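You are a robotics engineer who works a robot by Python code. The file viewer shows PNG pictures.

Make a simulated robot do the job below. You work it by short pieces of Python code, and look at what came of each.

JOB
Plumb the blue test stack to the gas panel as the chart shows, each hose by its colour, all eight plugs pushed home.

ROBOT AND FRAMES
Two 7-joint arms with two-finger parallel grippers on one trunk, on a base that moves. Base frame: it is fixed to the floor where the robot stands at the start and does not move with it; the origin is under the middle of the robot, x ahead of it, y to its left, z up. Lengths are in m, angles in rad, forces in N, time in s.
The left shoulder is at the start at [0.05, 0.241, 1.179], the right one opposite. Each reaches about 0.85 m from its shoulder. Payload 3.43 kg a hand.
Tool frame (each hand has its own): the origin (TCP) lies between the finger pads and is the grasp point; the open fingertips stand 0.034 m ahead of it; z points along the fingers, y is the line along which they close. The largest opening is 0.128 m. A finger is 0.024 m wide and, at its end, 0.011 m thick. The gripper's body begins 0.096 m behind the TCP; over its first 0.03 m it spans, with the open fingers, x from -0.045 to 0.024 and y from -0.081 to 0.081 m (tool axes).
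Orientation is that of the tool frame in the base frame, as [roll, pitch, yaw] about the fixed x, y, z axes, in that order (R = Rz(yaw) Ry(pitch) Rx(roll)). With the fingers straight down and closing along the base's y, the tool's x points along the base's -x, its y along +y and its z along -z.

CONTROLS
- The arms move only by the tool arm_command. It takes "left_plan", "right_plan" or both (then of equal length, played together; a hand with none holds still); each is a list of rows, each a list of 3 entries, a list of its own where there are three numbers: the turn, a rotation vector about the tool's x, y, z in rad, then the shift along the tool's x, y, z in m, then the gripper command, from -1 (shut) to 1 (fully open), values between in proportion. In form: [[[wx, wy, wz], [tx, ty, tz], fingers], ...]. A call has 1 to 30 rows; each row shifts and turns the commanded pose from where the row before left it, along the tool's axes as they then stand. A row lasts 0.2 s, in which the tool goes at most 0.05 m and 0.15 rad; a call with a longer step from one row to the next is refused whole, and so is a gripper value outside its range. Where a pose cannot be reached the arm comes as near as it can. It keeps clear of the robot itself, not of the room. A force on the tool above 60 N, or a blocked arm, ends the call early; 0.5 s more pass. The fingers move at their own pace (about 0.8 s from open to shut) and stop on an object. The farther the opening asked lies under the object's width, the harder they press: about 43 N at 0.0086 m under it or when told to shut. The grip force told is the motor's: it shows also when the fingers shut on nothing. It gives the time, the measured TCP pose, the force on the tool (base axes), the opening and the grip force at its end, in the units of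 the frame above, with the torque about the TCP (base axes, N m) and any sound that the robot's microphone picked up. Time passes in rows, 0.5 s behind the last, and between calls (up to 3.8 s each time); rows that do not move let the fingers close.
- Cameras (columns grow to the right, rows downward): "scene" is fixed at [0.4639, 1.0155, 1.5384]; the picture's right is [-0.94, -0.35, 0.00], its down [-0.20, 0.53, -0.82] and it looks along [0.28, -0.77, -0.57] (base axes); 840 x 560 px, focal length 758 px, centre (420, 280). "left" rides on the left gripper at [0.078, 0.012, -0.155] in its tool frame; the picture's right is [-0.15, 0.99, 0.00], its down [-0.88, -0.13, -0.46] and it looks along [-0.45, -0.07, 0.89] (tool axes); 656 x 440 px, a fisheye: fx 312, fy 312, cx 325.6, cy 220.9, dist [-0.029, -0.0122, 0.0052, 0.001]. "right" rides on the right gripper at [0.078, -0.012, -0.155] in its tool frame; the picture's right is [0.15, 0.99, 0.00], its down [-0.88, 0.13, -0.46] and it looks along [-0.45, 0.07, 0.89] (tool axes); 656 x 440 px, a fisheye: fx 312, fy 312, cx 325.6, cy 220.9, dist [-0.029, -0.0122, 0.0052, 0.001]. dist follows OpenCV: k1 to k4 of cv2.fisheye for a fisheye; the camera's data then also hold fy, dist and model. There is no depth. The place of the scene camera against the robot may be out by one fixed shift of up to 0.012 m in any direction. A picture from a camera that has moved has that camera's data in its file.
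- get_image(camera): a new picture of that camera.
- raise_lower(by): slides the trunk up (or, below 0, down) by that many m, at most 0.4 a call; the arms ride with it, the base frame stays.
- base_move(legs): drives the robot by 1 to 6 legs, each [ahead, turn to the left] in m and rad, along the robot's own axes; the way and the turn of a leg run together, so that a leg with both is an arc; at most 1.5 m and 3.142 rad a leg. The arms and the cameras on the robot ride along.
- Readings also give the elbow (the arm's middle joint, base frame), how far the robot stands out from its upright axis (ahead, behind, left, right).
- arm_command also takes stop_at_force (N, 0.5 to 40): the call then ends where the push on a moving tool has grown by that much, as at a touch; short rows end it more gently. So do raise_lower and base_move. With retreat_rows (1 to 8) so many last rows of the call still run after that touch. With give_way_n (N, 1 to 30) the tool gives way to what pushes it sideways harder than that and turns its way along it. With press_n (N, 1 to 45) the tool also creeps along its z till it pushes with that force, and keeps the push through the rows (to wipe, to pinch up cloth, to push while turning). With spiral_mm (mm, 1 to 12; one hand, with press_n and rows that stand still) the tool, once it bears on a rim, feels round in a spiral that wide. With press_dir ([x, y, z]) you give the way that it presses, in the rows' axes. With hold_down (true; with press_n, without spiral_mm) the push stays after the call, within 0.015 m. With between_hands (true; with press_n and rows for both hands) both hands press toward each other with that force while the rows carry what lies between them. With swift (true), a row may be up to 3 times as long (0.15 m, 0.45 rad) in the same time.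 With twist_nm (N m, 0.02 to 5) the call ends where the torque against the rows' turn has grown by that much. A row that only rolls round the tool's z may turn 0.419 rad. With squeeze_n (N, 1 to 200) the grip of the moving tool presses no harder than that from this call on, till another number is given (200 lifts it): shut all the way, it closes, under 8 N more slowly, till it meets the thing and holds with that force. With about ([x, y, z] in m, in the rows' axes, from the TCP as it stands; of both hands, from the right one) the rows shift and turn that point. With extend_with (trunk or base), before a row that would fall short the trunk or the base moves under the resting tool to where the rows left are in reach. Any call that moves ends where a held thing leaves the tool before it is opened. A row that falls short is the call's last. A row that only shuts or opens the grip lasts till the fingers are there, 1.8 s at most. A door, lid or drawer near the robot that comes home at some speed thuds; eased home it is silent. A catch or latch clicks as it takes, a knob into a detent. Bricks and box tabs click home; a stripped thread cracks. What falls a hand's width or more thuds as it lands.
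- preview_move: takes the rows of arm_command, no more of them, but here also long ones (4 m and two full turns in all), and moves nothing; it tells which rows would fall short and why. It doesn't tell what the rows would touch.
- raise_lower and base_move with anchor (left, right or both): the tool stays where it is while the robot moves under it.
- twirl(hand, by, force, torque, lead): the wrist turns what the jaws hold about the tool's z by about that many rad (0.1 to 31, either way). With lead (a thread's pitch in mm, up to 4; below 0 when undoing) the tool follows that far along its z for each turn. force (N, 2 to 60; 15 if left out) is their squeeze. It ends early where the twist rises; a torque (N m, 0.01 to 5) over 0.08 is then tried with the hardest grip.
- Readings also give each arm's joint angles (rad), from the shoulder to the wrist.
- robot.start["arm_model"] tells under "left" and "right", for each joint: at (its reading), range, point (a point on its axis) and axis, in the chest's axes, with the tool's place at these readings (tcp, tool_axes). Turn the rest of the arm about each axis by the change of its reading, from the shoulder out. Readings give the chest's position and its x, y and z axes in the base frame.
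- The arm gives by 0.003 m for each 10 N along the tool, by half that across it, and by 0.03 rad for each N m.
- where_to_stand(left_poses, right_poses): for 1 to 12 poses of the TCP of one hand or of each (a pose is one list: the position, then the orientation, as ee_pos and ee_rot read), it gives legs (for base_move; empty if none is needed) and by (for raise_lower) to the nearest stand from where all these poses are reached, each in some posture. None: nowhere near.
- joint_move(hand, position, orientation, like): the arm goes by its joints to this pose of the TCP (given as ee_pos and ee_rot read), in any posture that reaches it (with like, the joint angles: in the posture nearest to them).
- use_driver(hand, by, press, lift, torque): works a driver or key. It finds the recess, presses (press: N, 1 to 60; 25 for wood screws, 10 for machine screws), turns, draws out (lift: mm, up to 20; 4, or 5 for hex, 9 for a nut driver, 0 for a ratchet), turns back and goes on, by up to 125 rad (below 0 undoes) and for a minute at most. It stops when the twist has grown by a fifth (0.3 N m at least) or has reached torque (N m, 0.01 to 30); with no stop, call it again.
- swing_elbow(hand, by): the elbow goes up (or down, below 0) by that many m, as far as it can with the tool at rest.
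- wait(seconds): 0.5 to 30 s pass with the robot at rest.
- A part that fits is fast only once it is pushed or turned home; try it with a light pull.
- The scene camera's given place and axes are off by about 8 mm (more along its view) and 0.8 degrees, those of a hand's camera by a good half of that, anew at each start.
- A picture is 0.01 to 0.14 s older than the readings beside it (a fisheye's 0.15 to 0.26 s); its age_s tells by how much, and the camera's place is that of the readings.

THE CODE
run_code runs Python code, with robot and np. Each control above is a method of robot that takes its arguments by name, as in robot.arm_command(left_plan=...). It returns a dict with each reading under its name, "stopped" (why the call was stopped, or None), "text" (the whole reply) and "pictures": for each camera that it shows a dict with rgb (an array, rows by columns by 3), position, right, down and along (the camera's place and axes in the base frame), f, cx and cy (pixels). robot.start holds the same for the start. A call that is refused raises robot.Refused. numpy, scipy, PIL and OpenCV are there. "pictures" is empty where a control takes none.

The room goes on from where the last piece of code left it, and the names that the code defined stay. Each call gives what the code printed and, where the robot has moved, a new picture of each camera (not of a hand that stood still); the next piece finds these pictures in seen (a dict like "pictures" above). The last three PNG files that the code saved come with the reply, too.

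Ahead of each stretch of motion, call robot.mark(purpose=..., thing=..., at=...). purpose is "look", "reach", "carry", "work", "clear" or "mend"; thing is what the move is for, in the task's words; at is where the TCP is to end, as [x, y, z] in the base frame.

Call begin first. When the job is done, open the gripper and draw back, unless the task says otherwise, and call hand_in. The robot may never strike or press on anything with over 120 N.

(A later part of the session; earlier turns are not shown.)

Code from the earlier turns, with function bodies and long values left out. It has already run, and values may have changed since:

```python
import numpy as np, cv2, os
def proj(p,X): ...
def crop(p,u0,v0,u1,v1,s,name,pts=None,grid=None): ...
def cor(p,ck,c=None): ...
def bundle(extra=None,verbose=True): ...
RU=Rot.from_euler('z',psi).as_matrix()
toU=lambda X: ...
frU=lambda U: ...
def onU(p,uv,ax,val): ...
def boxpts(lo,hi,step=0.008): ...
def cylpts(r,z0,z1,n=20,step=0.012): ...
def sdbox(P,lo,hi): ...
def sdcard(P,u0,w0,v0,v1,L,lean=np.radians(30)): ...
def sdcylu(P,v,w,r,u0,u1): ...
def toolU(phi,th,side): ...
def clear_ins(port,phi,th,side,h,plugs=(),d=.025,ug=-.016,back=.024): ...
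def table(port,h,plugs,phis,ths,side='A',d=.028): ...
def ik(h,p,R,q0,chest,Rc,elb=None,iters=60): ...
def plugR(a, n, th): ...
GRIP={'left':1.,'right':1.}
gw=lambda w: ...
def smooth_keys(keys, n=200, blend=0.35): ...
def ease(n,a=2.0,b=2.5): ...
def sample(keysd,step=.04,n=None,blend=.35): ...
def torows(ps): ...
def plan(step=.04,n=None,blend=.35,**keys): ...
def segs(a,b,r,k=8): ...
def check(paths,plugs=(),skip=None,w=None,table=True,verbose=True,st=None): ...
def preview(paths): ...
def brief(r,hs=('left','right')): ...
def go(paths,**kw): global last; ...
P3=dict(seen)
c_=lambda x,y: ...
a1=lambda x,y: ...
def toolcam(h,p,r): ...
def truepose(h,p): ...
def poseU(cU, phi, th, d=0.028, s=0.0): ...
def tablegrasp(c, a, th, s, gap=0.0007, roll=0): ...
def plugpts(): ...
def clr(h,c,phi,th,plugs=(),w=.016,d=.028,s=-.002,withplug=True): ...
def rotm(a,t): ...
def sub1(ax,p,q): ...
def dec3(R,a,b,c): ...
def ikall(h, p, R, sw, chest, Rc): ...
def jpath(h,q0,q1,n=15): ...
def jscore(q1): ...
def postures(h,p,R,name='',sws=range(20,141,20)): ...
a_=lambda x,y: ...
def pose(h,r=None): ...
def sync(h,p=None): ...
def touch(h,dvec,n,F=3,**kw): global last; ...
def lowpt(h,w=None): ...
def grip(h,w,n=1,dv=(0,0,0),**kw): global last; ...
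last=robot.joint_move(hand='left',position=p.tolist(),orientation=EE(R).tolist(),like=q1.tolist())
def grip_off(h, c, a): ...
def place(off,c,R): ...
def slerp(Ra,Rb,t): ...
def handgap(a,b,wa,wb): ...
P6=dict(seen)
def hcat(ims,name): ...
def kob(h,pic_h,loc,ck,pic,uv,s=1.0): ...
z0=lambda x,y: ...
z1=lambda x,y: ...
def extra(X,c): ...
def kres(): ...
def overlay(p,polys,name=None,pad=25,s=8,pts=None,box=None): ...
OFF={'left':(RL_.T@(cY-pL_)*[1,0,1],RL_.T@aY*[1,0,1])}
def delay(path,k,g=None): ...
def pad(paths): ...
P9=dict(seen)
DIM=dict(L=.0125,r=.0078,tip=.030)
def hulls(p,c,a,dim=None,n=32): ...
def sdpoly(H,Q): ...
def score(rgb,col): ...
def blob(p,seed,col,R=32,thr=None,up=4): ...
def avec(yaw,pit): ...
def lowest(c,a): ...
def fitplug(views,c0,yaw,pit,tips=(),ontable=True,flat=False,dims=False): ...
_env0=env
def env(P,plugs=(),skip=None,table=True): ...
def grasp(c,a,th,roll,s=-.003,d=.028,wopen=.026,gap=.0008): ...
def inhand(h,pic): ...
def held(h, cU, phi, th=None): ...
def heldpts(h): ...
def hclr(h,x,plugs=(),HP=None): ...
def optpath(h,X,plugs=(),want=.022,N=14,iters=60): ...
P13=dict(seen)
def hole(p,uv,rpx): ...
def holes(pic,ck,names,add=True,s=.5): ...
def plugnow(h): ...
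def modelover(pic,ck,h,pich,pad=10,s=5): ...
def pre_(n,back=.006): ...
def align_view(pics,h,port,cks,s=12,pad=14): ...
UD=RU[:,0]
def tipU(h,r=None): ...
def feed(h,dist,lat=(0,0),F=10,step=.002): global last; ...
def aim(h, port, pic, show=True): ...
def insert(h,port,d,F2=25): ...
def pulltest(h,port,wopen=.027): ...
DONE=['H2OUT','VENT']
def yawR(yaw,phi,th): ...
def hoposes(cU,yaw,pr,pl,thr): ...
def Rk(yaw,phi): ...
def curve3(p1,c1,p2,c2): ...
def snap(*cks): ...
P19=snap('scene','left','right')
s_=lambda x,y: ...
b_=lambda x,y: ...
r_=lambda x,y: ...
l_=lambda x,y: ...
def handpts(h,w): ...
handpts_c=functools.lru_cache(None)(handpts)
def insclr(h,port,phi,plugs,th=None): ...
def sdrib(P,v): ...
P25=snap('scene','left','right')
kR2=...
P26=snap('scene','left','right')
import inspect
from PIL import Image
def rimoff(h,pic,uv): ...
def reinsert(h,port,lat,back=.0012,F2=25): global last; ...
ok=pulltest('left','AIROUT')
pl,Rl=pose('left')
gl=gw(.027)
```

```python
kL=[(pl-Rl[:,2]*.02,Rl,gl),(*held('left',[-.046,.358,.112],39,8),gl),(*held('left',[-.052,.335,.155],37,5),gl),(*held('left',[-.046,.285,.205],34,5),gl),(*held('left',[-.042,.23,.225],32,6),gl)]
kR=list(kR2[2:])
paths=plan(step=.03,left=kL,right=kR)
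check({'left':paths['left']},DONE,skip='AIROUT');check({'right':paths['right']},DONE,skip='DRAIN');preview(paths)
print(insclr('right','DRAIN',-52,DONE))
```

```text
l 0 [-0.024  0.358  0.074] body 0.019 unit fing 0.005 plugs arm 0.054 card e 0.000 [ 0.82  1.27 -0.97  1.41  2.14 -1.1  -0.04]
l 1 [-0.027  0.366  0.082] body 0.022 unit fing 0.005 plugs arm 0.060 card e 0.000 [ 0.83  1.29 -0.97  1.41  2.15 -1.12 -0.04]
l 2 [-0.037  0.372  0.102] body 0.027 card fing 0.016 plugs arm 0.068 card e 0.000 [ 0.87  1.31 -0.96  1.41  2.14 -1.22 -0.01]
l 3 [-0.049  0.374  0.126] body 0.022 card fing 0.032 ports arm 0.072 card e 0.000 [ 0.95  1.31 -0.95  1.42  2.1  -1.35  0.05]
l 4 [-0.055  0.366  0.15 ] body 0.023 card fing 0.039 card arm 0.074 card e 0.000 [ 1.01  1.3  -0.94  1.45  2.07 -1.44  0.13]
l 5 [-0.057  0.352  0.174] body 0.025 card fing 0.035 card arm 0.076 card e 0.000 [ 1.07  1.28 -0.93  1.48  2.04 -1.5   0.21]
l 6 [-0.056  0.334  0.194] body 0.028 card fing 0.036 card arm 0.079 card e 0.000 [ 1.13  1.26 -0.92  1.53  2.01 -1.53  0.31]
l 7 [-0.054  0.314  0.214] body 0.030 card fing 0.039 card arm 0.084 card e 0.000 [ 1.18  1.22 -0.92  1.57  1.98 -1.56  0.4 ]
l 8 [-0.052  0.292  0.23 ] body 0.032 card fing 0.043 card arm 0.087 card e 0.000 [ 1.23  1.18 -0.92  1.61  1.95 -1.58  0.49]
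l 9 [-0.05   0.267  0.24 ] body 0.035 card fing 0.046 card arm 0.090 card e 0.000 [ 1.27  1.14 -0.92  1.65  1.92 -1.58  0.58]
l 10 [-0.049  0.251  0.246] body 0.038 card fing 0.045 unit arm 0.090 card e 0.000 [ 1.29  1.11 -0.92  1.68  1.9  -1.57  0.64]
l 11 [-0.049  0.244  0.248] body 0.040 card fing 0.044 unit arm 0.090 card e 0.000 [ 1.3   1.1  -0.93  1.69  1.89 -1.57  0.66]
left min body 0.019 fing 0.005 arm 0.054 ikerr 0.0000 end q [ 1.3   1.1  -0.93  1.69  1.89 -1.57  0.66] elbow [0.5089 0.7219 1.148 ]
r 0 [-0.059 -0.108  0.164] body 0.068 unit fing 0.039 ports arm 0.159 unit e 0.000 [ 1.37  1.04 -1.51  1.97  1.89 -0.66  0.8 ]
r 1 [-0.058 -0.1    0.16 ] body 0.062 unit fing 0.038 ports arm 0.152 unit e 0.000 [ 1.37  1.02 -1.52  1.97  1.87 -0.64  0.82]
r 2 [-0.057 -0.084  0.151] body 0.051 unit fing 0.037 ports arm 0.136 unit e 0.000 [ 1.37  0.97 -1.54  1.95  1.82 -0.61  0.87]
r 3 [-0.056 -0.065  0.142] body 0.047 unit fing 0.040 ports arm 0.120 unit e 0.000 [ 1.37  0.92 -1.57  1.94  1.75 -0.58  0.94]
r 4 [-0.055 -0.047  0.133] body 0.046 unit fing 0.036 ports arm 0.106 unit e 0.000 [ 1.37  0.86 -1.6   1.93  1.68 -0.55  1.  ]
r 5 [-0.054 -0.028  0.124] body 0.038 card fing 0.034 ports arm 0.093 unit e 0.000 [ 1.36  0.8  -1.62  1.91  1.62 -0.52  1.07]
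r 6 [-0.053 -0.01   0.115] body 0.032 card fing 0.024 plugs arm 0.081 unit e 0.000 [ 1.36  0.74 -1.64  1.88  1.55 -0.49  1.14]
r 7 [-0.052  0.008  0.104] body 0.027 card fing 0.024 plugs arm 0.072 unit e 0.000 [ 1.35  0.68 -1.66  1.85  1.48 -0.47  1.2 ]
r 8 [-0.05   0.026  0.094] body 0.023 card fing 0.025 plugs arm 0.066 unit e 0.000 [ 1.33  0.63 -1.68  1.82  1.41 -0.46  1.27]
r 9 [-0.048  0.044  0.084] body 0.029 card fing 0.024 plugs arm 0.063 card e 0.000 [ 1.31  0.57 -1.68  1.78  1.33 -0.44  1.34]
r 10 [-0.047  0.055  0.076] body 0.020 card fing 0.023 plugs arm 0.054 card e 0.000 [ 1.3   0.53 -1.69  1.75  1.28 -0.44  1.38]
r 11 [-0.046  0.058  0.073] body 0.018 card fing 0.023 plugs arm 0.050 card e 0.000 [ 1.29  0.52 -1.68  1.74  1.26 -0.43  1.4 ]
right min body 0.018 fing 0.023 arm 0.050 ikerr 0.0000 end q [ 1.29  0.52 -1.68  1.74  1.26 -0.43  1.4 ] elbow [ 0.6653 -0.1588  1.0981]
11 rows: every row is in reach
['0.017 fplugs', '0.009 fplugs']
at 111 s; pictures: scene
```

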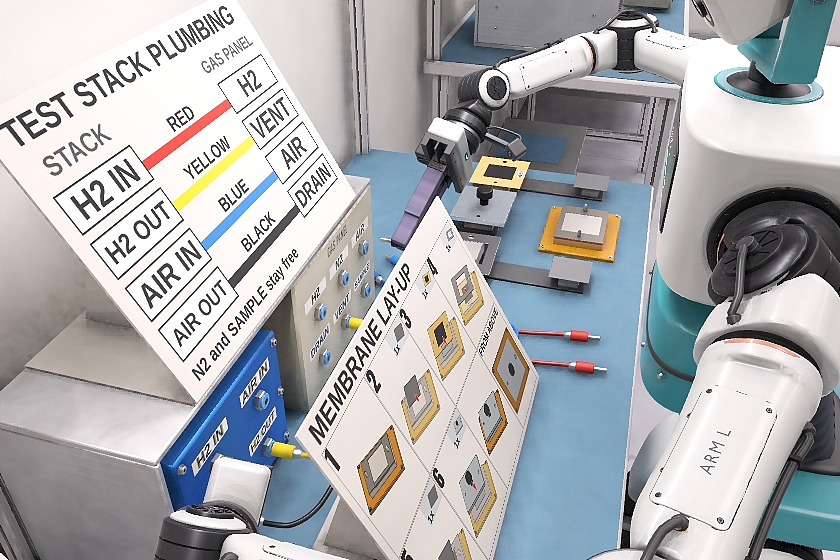

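```python
robot.mark(purpose='carry',thing='black hose plug to DRAIN',at=kR[-1][0].tolist())
r=go(paths)
P=snap('left','right')
d=aim('right','DRAIN',P['right'])
T=inhand('right',P['right']);tip=OFF['right'][0]+OFF['right'][1]*DIM['tip']
a=crop(P['right'],290,165,350,270,10,'c.png',pts=[proj(T,tip+OFF['right'][1]*s) for s in (0,d[0])])
ims=align_view(P,'right','DRAIN',['left'],s=14)
hcat([a]+ims,'c.png')
```

```text
stopped: None t 113.4
left [0.7864 0.4892 1.0674] U [-0.0564  0.2461  0.2484] F [-0.5, -0.1, -0.5] M [-0.04, 0.0, 0.02] w 0.0271 g 0.1 q [1.304, 1.121, -0.934, 1.705, 1.915, -1.571, 0.658] el [0.5045, 0.7241, 1.1461]
right [0.8085 0.3031 0.8891] U [-0.0457  0.059   0.0701] F [0.1, -0.8, 0.6] M [-0.02, -0.06, 0.0] w 0.0142 g 43.0 q [1.276, 0.515, -1.669, 1.737, 1.269, -0.445, 1.375] el [0.6694, -0.1576, 1.0955]
  > left joints allow a turn about the tool's z of: [3.665, -2.269]
  > right joints allow a turn about the tool's z of: [2.443, -6.283]
  > stops so far: 1
left err [-0.0078  0.0012  0.0004] [-0.002  0.001 -0.005]
right err [ 0.0006  0.0005 -0.0024] [-0.003  0.001  0.004]
pixel [318.4 247.9] model [318.1 247.1] prior [ 0.0045 -0.0001  0.0015] fused [ 0.0047 -0.0002  0.0019] axis [ 1.      0.0027 -0.0007]
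right tip U [-0.0049  0.0795  0.0553] port U [-0.0007  0.0799  0.0558] axis [ 1.      0.0027 -0.0007]
box 271 109 14
at 113 s; pictures: scene, right, left, c.png
```

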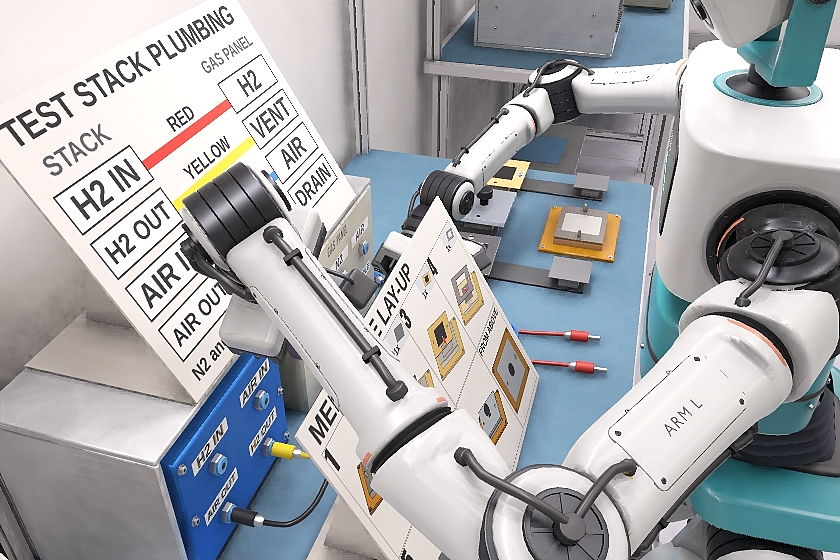

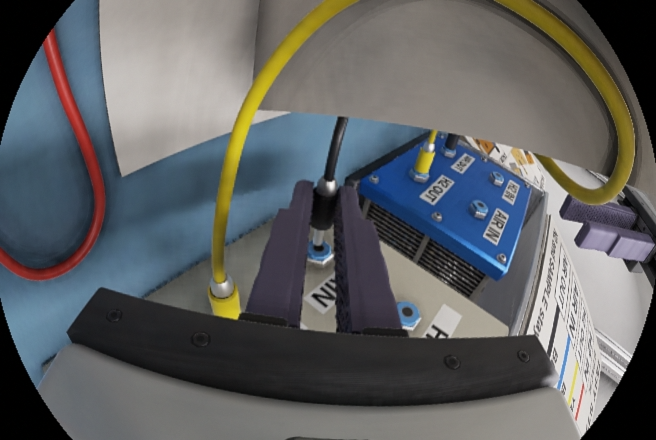

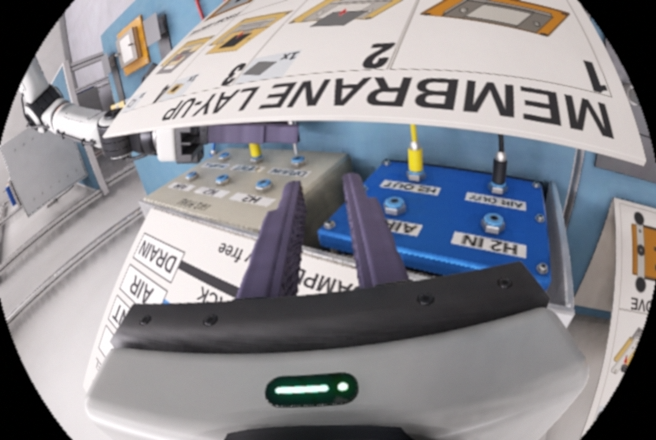

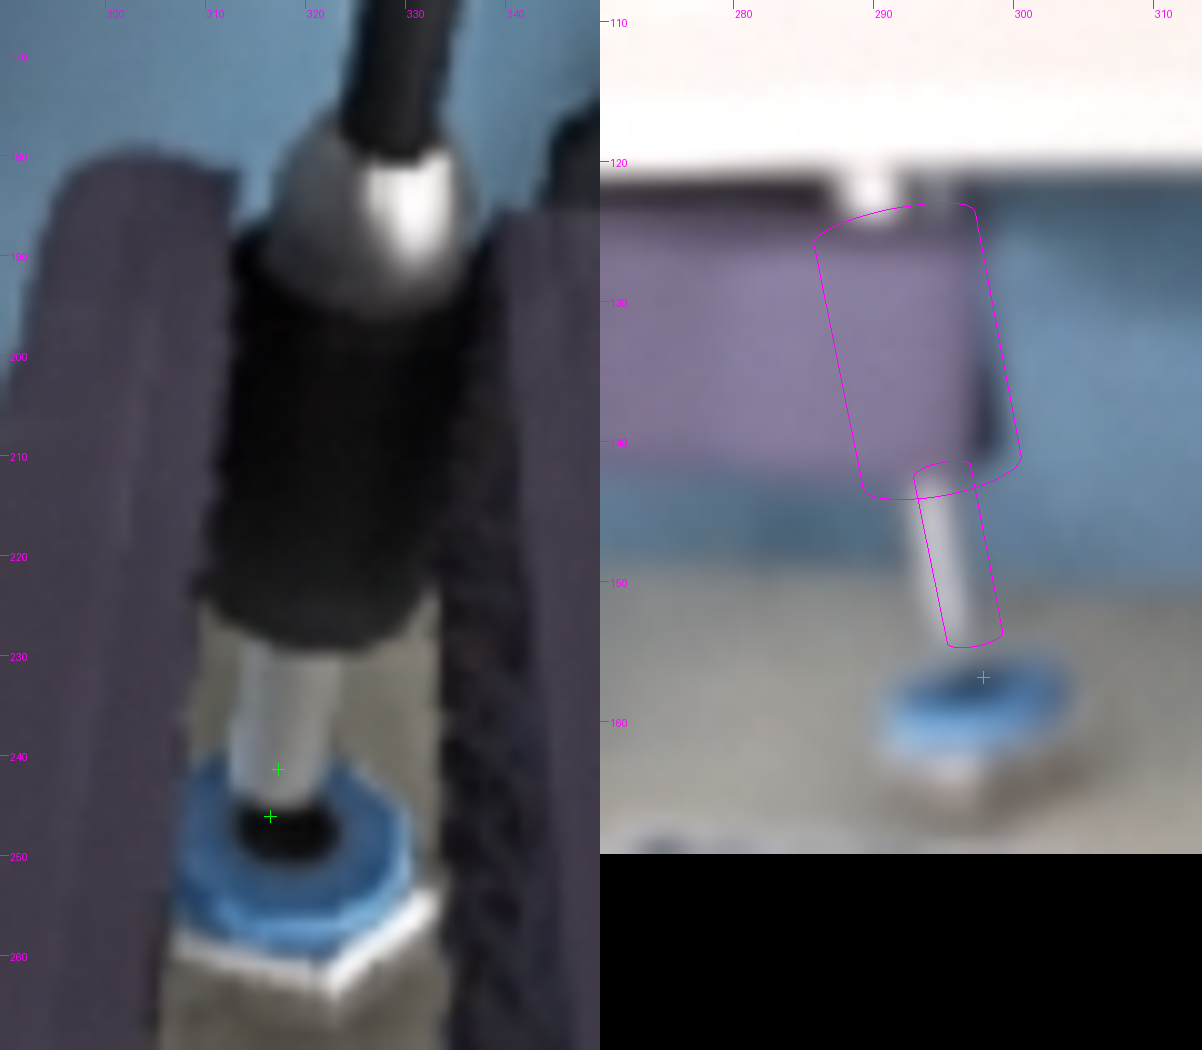

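```python
ok=insert('right','DRAIN',np.array([0.0047,0.0003,0.0012]));print(ok)
```

```text
stopped: None t 115.0
right [0.821  0.3063 0.8901] U [-0.033   0.0614  0.0711] F [-3.6, 0.7, -1.3] M [-0.04, 0.1, 0.11] w 0.0142 g 42.9 q [1.29, 0.49, -1.679, 1.669, 1.384, -0.431, 1.265] el [0.6684, -0.1526, 1.0996]
  > right joints allow a turn about the tool's z of: [2.443, -6.283]
  > stops so far: 1
tip [0.007  0.0832 0.0542] F_U [-3.5506  0.9182 -1.3   ]
stopped: None t 116.8
right [0.8318 0.3047 0.8921] U [-0.0223  0.0592  0.0731] F [-17.2, -3.9, 2.3] M [-0.05, 0.25, 0.27] w 0.0142 g 42.8 q [1.285, 0.473, -1.658, 1.607, 1.504, -0.45, 1.138] el [0.6673, -0.1439, 1.0991]
  > right joints allow a turn about the tool's z of: [1.92, -4.189]
  > heard: snap
  > stops so far: 1
tip [0.0173 0.0813 0.0558] F_U [-17.4058  -2.8442   2.3   ]
True
at 117 s; pictures: scene, right
```

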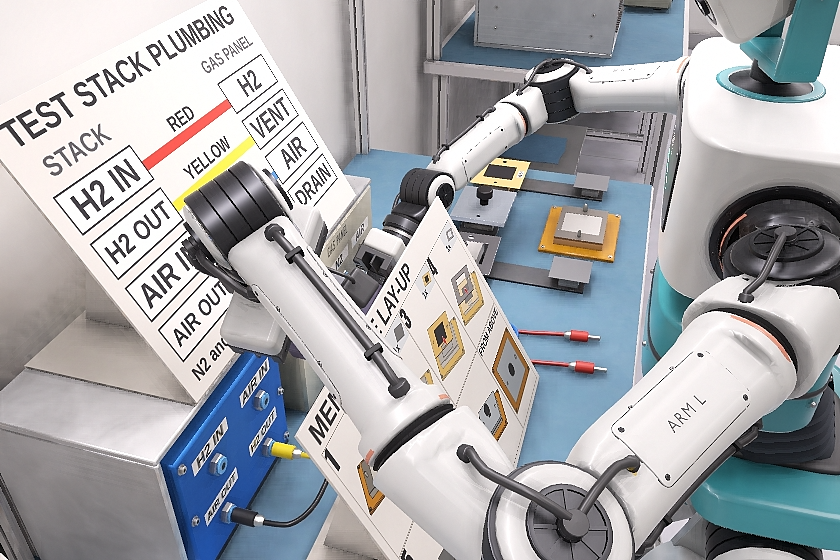

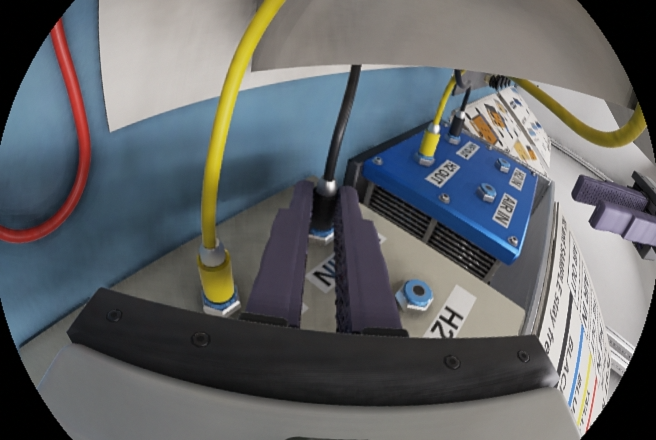

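```python
ok=pulltest('right','DRAIN',wopen=.024);print(ok)
if ok: DONE.append('DRAIN')
```

```text
stopped: None t 118.1
right [0.8323 0.3063 0.8904] U [-0.0217  0.0607  0.0714] F [1.3, 3.3, -2.8] M [-0.03, 0.13, 0.15] w 0.0142 g 42.7 q [1.285, 0.48, -1.665, 1.635, 1.422, -0.436, 1.218] el [0.6685, -0.1522, 1.0967]
  > right joints allow a turn about the tool's z of: [1.92, -6.283]
  > stops so far: 1
tip [0.0184 0.0823 0.0546] F_U [ 1.4988  3.2146 -2.8   ]
NOT SURE 1.4987572835643779 0.0010863742318580512
False
at 118 s; pictures: scene
```

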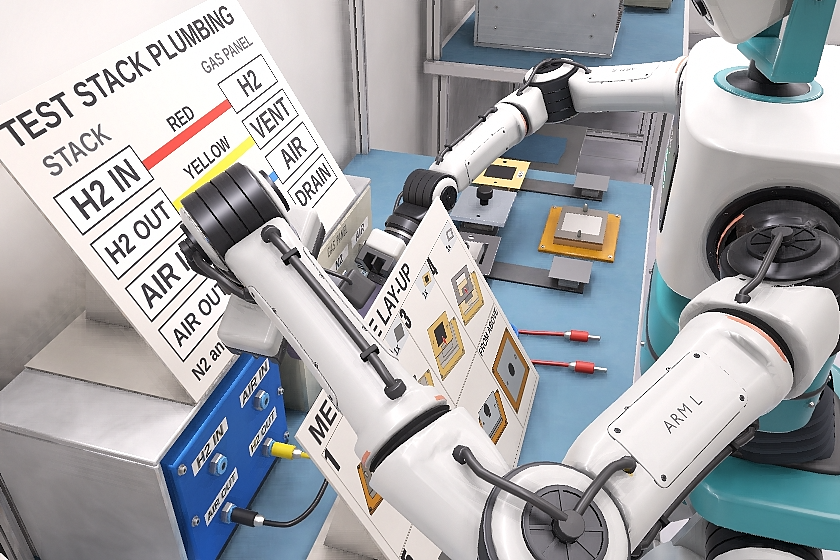

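```python
def pulltest(h,port,wopen=.027,k=1400):
    u0=tipU(h)[0];F=-(np.array(last[h+'_contact_force'])@RU)[0]
    robot.mark(purpose='work',thing='plug in %s, light pull'%port,at=pose(h)[0].tolist())
    r=feed(h,-(F+7)/k,F=min(max(F,0)+8.5,40),step=.003);Fp=(np.array(r[h+'_contact_force'])@RU)[0]
    ok=Fp>3.5 and tipU(h)[0]>u0-.003;print('holds' if ok else 'NOT SURE',Fp,tipU(h)[0]-u0)
    if ok:
        robot.mark(purpose='clear',thing='plug in '+port,at=pose(h)[0].tolist());grip(h,wopen)
    return ok
ok=pulltest('right','DRAIN',wopen=.024);print(ok)
if ok: DONE.append('DRAIN')
```

```text
stopped: None t 118.7
right [0.8319 0.3064 0.8901] U [-0.0221  0.0609  0.0711] F [8.7, 6.1, -2.1] M [0.03, 0.0, 0.03] w 0.0142 g 42.9 q [1.281, 0.483, -1.667, 1.644, 1.388, -0.429, 1.25] el [0.6691, -0.1476, 1.0997]
  > right joints allow a turn about the tool's z of: [2.443, -6.283]
  > stops so far: 1
tip [0.0182 0.0823 0.0546] F_U [ 9.0557  5.5583 -2.1   ]
holds 9.05568794740804 -0.0001617638646704729
stopped: None t 120.2
right [0.8321 0.3065 0.8904] U [-0.0219  0.0609  0.0714] F [0.0, -0.7, -0.2] M [-0.01, 0.0, 0.02] w 0.0242 g 0.1 q [1.279, 0.48, -1.663, 1.639, 1.4, -0.431, 1.237] el [0.6714, -0.1494, 1.0977]
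  > right joints allow a turn about the tool's z of: [1.92, -4.189]
  > stops so far: 1
True
at 120 s; pictures: scene, right
```

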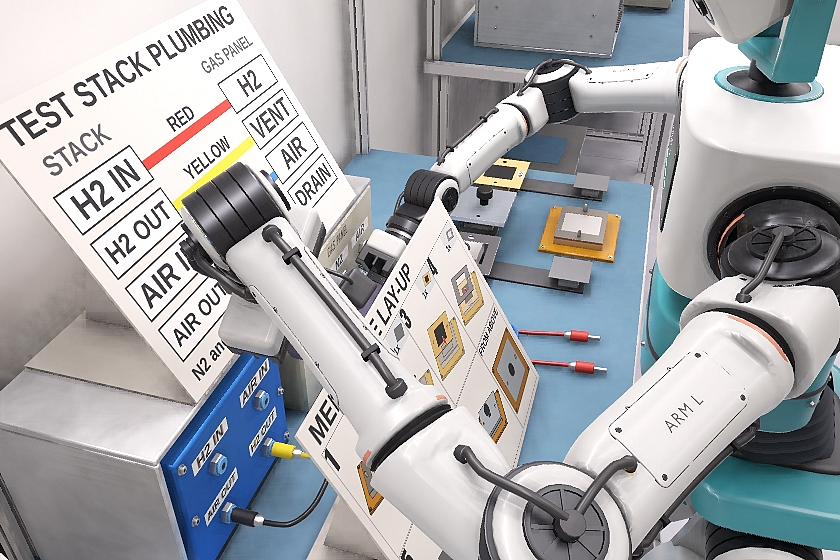

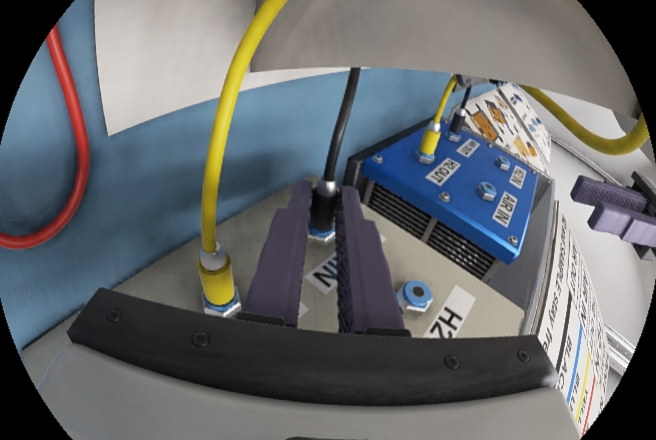

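```python
P=snap('left','right','scene')
for k,v in list(globals().items()):
    if isinstance(v,dict):
        if 'rgb' in v: print(k,'pic',np.round(toU(np.array(v['position'])),3))
        else:
            s=[(kk,np.round(toU(np.array(vv['position'])),2).tolist()) for kk,vv in v.items() if isinstance(vv,dict) and 'rgb' in vv]
            if s: print(k,s)
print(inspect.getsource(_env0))
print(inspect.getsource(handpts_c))
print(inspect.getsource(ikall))
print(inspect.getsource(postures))
print(last['text'])
```

```text
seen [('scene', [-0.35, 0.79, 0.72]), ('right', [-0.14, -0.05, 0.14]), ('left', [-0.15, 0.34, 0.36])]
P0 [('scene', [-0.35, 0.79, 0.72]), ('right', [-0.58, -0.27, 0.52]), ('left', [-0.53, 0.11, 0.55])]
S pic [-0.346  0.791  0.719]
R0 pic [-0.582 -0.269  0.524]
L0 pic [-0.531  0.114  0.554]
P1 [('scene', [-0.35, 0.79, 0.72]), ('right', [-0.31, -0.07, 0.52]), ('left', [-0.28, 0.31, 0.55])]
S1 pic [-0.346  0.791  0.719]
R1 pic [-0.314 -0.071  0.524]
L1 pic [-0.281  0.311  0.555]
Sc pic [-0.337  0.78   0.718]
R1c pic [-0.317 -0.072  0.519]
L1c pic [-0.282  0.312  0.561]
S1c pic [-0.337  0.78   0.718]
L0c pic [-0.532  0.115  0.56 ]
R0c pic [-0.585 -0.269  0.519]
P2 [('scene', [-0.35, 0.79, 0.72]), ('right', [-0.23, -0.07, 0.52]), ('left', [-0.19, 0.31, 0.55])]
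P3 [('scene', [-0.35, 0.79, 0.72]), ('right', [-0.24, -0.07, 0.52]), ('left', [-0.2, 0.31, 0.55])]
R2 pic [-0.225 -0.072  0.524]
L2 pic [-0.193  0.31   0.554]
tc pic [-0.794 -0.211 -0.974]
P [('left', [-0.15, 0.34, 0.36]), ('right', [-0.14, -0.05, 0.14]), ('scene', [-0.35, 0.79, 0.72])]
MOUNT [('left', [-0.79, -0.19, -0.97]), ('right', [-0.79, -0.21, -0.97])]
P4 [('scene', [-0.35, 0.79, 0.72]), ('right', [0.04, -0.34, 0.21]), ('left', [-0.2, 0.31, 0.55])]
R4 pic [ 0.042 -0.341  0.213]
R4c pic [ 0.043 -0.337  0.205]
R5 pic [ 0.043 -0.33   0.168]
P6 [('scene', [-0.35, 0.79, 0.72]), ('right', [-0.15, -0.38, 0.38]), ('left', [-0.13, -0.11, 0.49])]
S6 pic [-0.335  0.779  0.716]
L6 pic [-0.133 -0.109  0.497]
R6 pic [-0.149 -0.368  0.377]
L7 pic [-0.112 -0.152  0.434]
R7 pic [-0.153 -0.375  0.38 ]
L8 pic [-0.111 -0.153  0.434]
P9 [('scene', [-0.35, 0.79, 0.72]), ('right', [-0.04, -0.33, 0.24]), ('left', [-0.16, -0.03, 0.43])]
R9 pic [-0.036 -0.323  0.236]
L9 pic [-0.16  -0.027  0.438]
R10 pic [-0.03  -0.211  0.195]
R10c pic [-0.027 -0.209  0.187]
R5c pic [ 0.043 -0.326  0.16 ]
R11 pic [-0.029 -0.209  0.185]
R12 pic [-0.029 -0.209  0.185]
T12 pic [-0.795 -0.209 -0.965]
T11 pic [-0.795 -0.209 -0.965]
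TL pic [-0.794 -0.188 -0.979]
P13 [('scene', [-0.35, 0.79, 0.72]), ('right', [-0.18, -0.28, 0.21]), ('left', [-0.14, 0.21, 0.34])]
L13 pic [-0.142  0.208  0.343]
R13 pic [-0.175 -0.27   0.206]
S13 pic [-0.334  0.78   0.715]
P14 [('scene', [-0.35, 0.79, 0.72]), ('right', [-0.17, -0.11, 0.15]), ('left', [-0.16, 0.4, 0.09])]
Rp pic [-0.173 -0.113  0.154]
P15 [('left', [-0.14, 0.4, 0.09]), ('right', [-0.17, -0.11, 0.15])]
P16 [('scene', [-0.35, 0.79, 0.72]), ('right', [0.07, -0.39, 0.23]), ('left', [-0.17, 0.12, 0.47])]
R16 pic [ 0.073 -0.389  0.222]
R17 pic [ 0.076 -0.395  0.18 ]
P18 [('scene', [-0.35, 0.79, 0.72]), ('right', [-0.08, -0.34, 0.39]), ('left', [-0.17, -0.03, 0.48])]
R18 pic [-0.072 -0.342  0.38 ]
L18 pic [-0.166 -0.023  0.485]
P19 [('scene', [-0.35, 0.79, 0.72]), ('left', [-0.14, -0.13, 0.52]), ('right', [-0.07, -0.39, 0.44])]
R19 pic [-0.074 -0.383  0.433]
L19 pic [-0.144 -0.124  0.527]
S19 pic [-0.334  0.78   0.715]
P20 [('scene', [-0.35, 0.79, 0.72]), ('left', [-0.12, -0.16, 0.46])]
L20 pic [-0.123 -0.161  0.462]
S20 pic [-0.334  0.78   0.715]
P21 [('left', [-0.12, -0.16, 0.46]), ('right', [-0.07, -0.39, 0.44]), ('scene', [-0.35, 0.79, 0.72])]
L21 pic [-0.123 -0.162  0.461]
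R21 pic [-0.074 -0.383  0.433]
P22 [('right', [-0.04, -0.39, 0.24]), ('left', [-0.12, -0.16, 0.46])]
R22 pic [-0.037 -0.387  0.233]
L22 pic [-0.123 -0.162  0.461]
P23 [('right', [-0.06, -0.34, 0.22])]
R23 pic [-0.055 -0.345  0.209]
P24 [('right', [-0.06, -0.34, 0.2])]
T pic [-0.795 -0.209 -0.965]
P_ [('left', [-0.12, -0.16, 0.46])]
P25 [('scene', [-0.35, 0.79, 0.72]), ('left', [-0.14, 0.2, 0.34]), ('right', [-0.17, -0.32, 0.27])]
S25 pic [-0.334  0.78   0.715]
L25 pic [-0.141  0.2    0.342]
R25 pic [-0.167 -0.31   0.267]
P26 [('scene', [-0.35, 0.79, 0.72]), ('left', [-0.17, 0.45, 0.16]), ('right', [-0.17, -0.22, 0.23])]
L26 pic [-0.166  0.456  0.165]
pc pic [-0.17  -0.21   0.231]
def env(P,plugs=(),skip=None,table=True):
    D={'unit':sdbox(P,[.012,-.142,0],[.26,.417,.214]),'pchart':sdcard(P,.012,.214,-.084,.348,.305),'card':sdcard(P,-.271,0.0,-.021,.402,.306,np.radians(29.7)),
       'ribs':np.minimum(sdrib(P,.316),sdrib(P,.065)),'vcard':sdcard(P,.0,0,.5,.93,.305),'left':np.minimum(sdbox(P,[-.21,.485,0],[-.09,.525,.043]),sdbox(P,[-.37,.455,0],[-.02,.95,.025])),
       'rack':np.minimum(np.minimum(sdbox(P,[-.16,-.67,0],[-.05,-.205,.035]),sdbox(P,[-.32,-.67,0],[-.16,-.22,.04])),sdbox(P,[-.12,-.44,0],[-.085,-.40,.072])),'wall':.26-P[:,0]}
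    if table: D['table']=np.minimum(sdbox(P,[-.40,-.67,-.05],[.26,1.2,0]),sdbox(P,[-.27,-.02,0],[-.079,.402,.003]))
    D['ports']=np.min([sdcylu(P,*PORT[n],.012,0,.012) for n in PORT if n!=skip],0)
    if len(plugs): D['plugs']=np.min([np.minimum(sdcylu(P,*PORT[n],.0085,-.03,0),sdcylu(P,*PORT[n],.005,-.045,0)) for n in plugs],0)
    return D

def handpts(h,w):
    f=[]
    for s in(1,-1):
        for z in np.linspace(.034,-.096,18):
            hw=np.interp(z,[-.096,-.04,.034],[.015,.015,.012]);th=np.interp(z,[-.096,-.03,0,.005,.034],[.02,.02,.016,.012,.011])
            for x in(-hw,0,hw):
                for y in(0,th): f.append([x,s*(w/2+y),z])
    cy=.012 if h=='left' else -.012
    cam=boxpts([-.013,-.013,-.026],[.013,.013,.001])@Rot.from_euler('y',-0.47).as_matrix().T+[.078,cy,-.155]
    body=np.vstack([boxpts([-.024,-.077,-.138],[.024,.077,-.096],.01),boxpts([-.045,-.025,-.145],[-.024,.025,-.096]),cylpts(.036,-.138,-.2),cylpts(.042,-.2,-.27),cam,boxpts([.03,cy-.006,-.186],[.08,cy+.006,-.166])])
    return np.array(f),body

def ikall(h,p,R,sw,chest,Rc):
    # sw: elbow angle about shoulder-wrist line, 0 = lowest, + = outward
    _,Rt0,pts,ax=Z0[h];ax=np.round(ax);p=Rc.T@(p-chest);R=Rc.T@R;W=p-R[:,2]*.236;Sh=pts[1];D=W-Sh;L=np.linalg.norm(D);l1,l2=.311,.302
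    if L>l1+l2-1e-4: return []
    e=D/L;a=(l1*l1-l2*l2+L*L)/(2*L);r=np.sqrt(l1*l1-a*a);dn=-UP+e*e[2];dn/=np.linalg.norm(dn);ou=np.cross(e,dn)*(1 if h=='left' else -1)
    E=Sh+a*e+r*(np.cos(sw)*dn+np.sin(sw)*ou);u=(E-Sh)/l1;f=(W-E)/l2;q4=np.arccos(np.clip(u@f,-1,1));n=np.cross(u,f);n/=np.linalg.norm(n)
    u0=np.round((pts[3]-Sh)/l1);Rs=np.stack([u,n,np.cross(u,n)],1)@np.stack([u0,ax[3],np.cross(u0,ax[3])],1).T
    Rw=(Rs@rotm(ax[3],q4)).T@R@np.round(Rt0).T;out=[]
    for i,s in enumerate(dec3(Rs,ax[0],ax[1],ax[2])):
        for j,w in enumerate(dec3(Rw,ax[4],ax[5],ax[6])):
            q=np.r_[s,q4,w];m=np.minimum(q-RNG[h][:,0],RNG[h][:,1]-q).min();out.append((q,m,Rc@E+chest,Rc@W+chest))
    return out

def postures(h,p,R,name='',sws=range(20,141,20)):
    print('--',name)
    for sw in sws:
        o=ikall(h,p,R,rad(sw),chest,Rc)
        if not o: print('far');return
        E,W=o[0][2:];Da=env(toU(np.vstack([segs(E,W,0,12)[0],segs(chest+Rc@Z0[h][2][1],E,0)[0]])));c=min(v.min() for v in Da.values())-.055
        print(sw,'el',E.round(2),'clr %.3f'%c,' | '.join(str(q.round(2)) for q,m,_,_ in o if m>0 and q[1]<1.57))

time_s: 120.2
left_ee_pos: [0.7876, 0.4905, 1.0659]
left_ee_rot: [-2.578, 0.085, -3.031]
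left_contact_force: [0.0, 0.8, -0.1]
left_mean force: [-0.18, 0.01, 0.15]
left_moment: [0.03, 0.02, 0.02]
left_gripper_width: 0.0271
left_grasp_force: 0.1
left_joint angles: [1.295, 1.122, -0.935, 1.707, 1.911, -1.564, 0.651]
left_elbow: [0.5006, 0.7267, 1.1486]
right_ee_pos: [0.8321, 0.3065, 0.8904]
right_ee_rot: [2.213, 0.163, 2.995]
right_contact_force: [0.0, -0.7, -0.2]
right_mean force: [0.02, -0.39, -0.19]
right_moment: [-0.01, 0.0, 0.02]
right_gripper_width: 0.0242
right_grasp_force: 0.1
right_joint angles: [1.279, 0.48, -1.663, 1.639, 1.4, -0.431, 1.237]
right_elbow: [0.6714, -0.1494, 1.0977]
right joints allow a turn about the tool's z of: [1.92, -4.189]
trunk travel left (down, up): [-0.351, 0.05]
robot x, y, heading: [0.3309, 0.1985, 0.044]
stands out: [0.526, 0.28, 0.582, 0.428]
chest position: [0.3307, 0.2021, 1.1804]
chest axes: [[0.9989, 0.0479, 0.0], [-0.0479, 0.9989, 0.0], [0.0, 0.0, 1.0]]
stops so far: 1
at 120 s; pictures: none, as the robot has not moved
```

```python
def im_(p,s=1): return Image.fromarray(p['rgb']).resize((int(p['rgb'].shape[1]*s),int(p['rgb'].shape[0]*s)),Image.LANCZOS)
hcat([im_(P6['scene']),im_(P19['scene'])],'a.png')
hcat([im_(P19['left'],1.3),im_(P9['left'],1.3)],'b.png')
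im_(P3['right'],2.2).save('c.png')
```

```text
at 120 s; pictures: a.png, b.png, c.png
```

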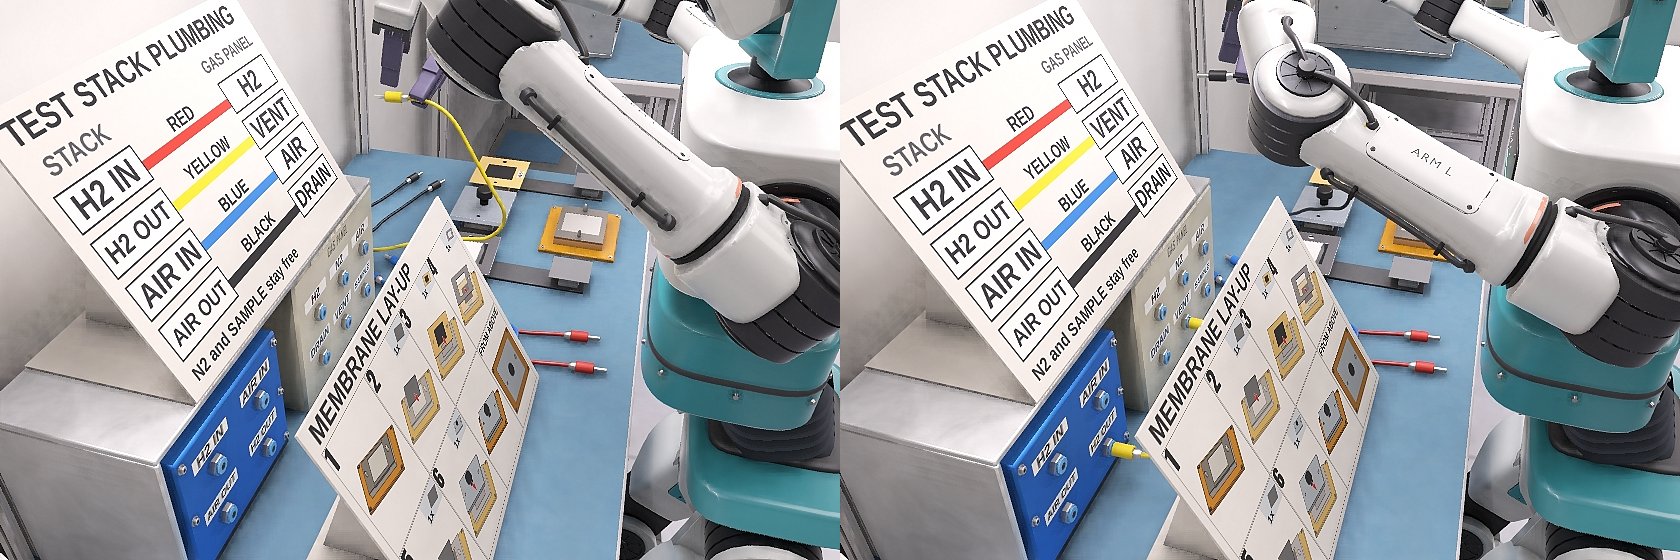

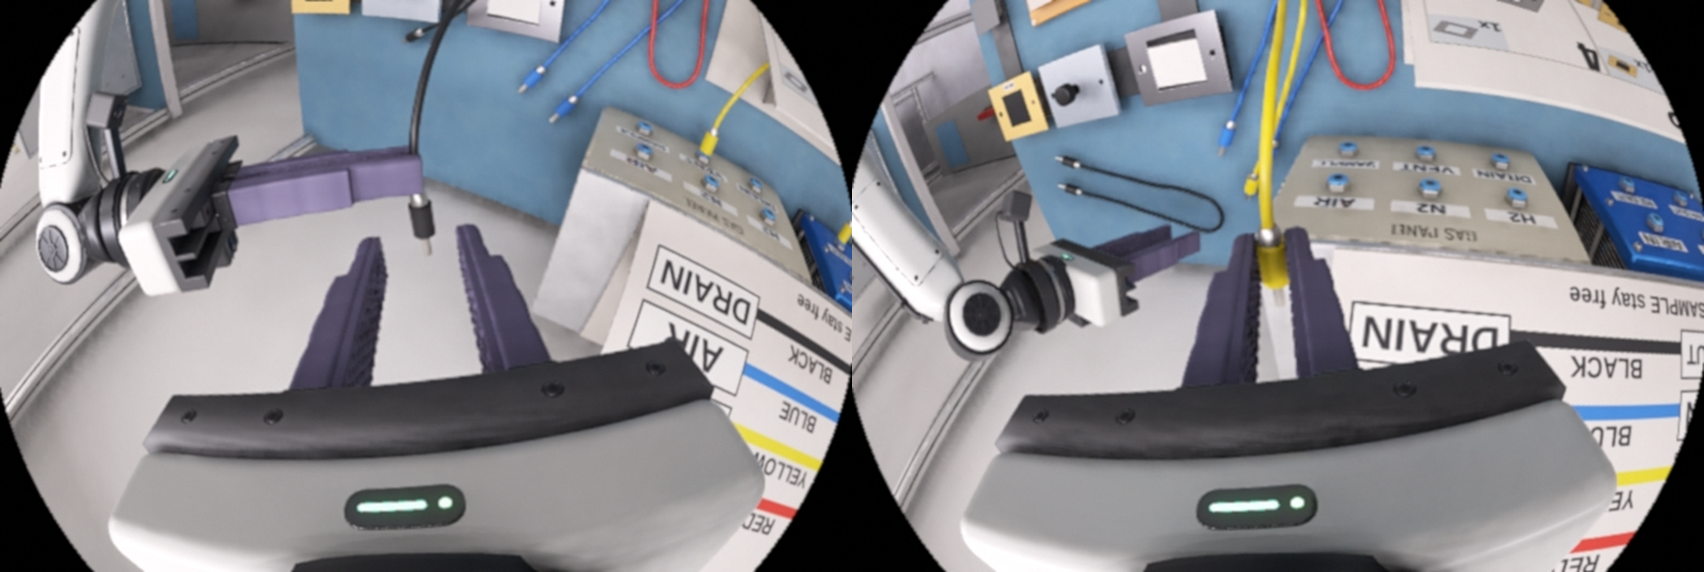

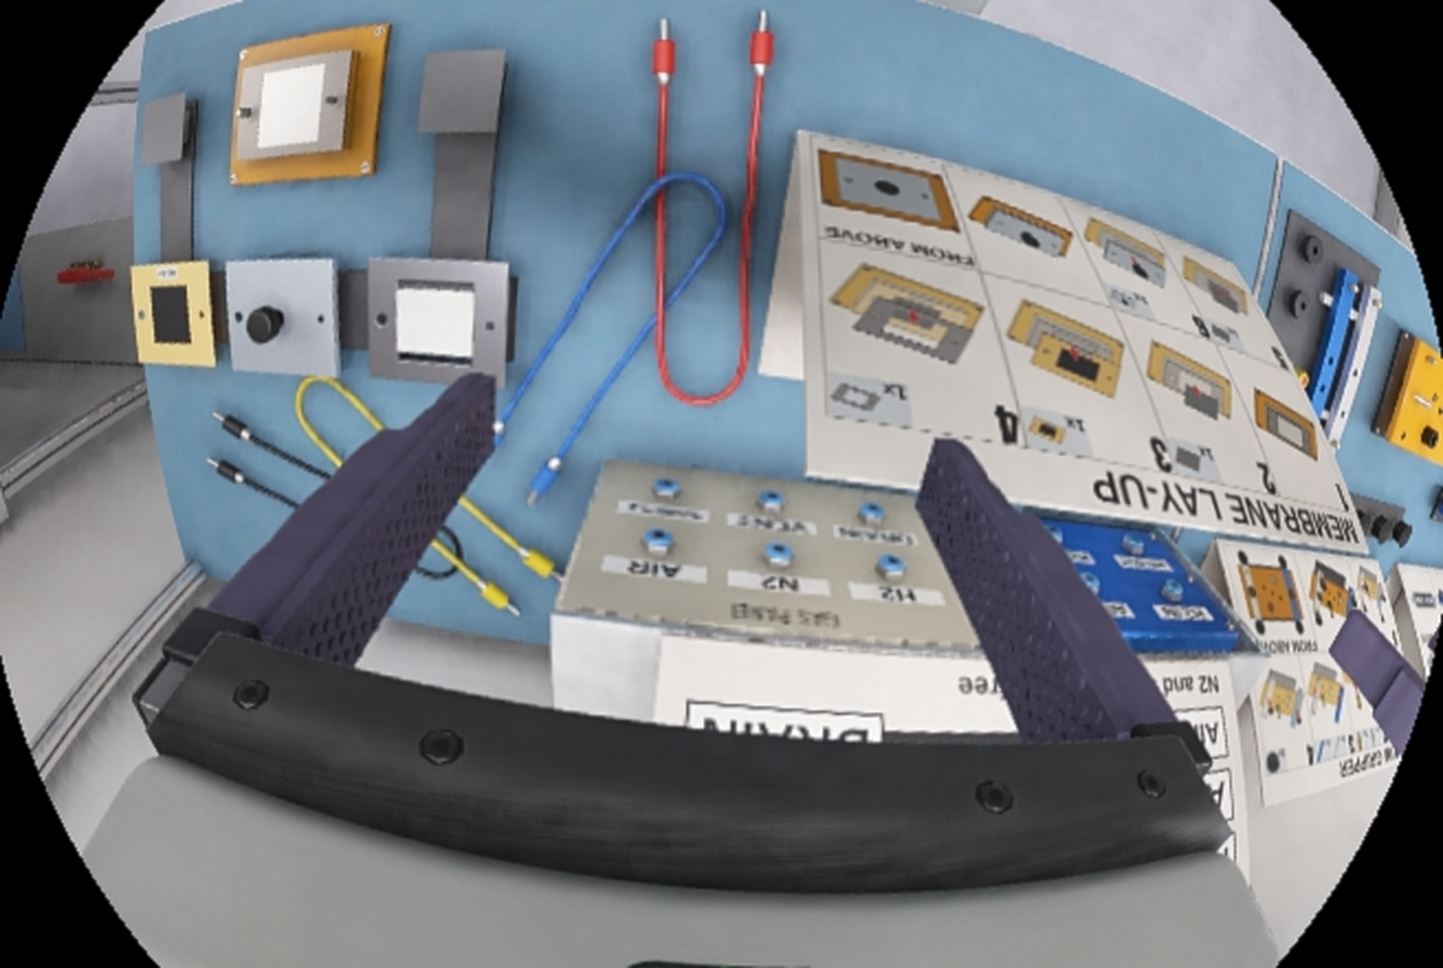

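```python
a=crop(P3['right'],270,60,360,200,7,'/tmp/t.bmp')
b=crop(P26['right'],0,0,330,300,3.2,'/tmp/t.bmp')
hcat([a,b],'a.png')
im_(P25['right'],2.2).save('b.png')
im_(P13['right'],2.2).save('c.png')
```

```text
at 120 s; pictures: a.png, b.png, c.png
```

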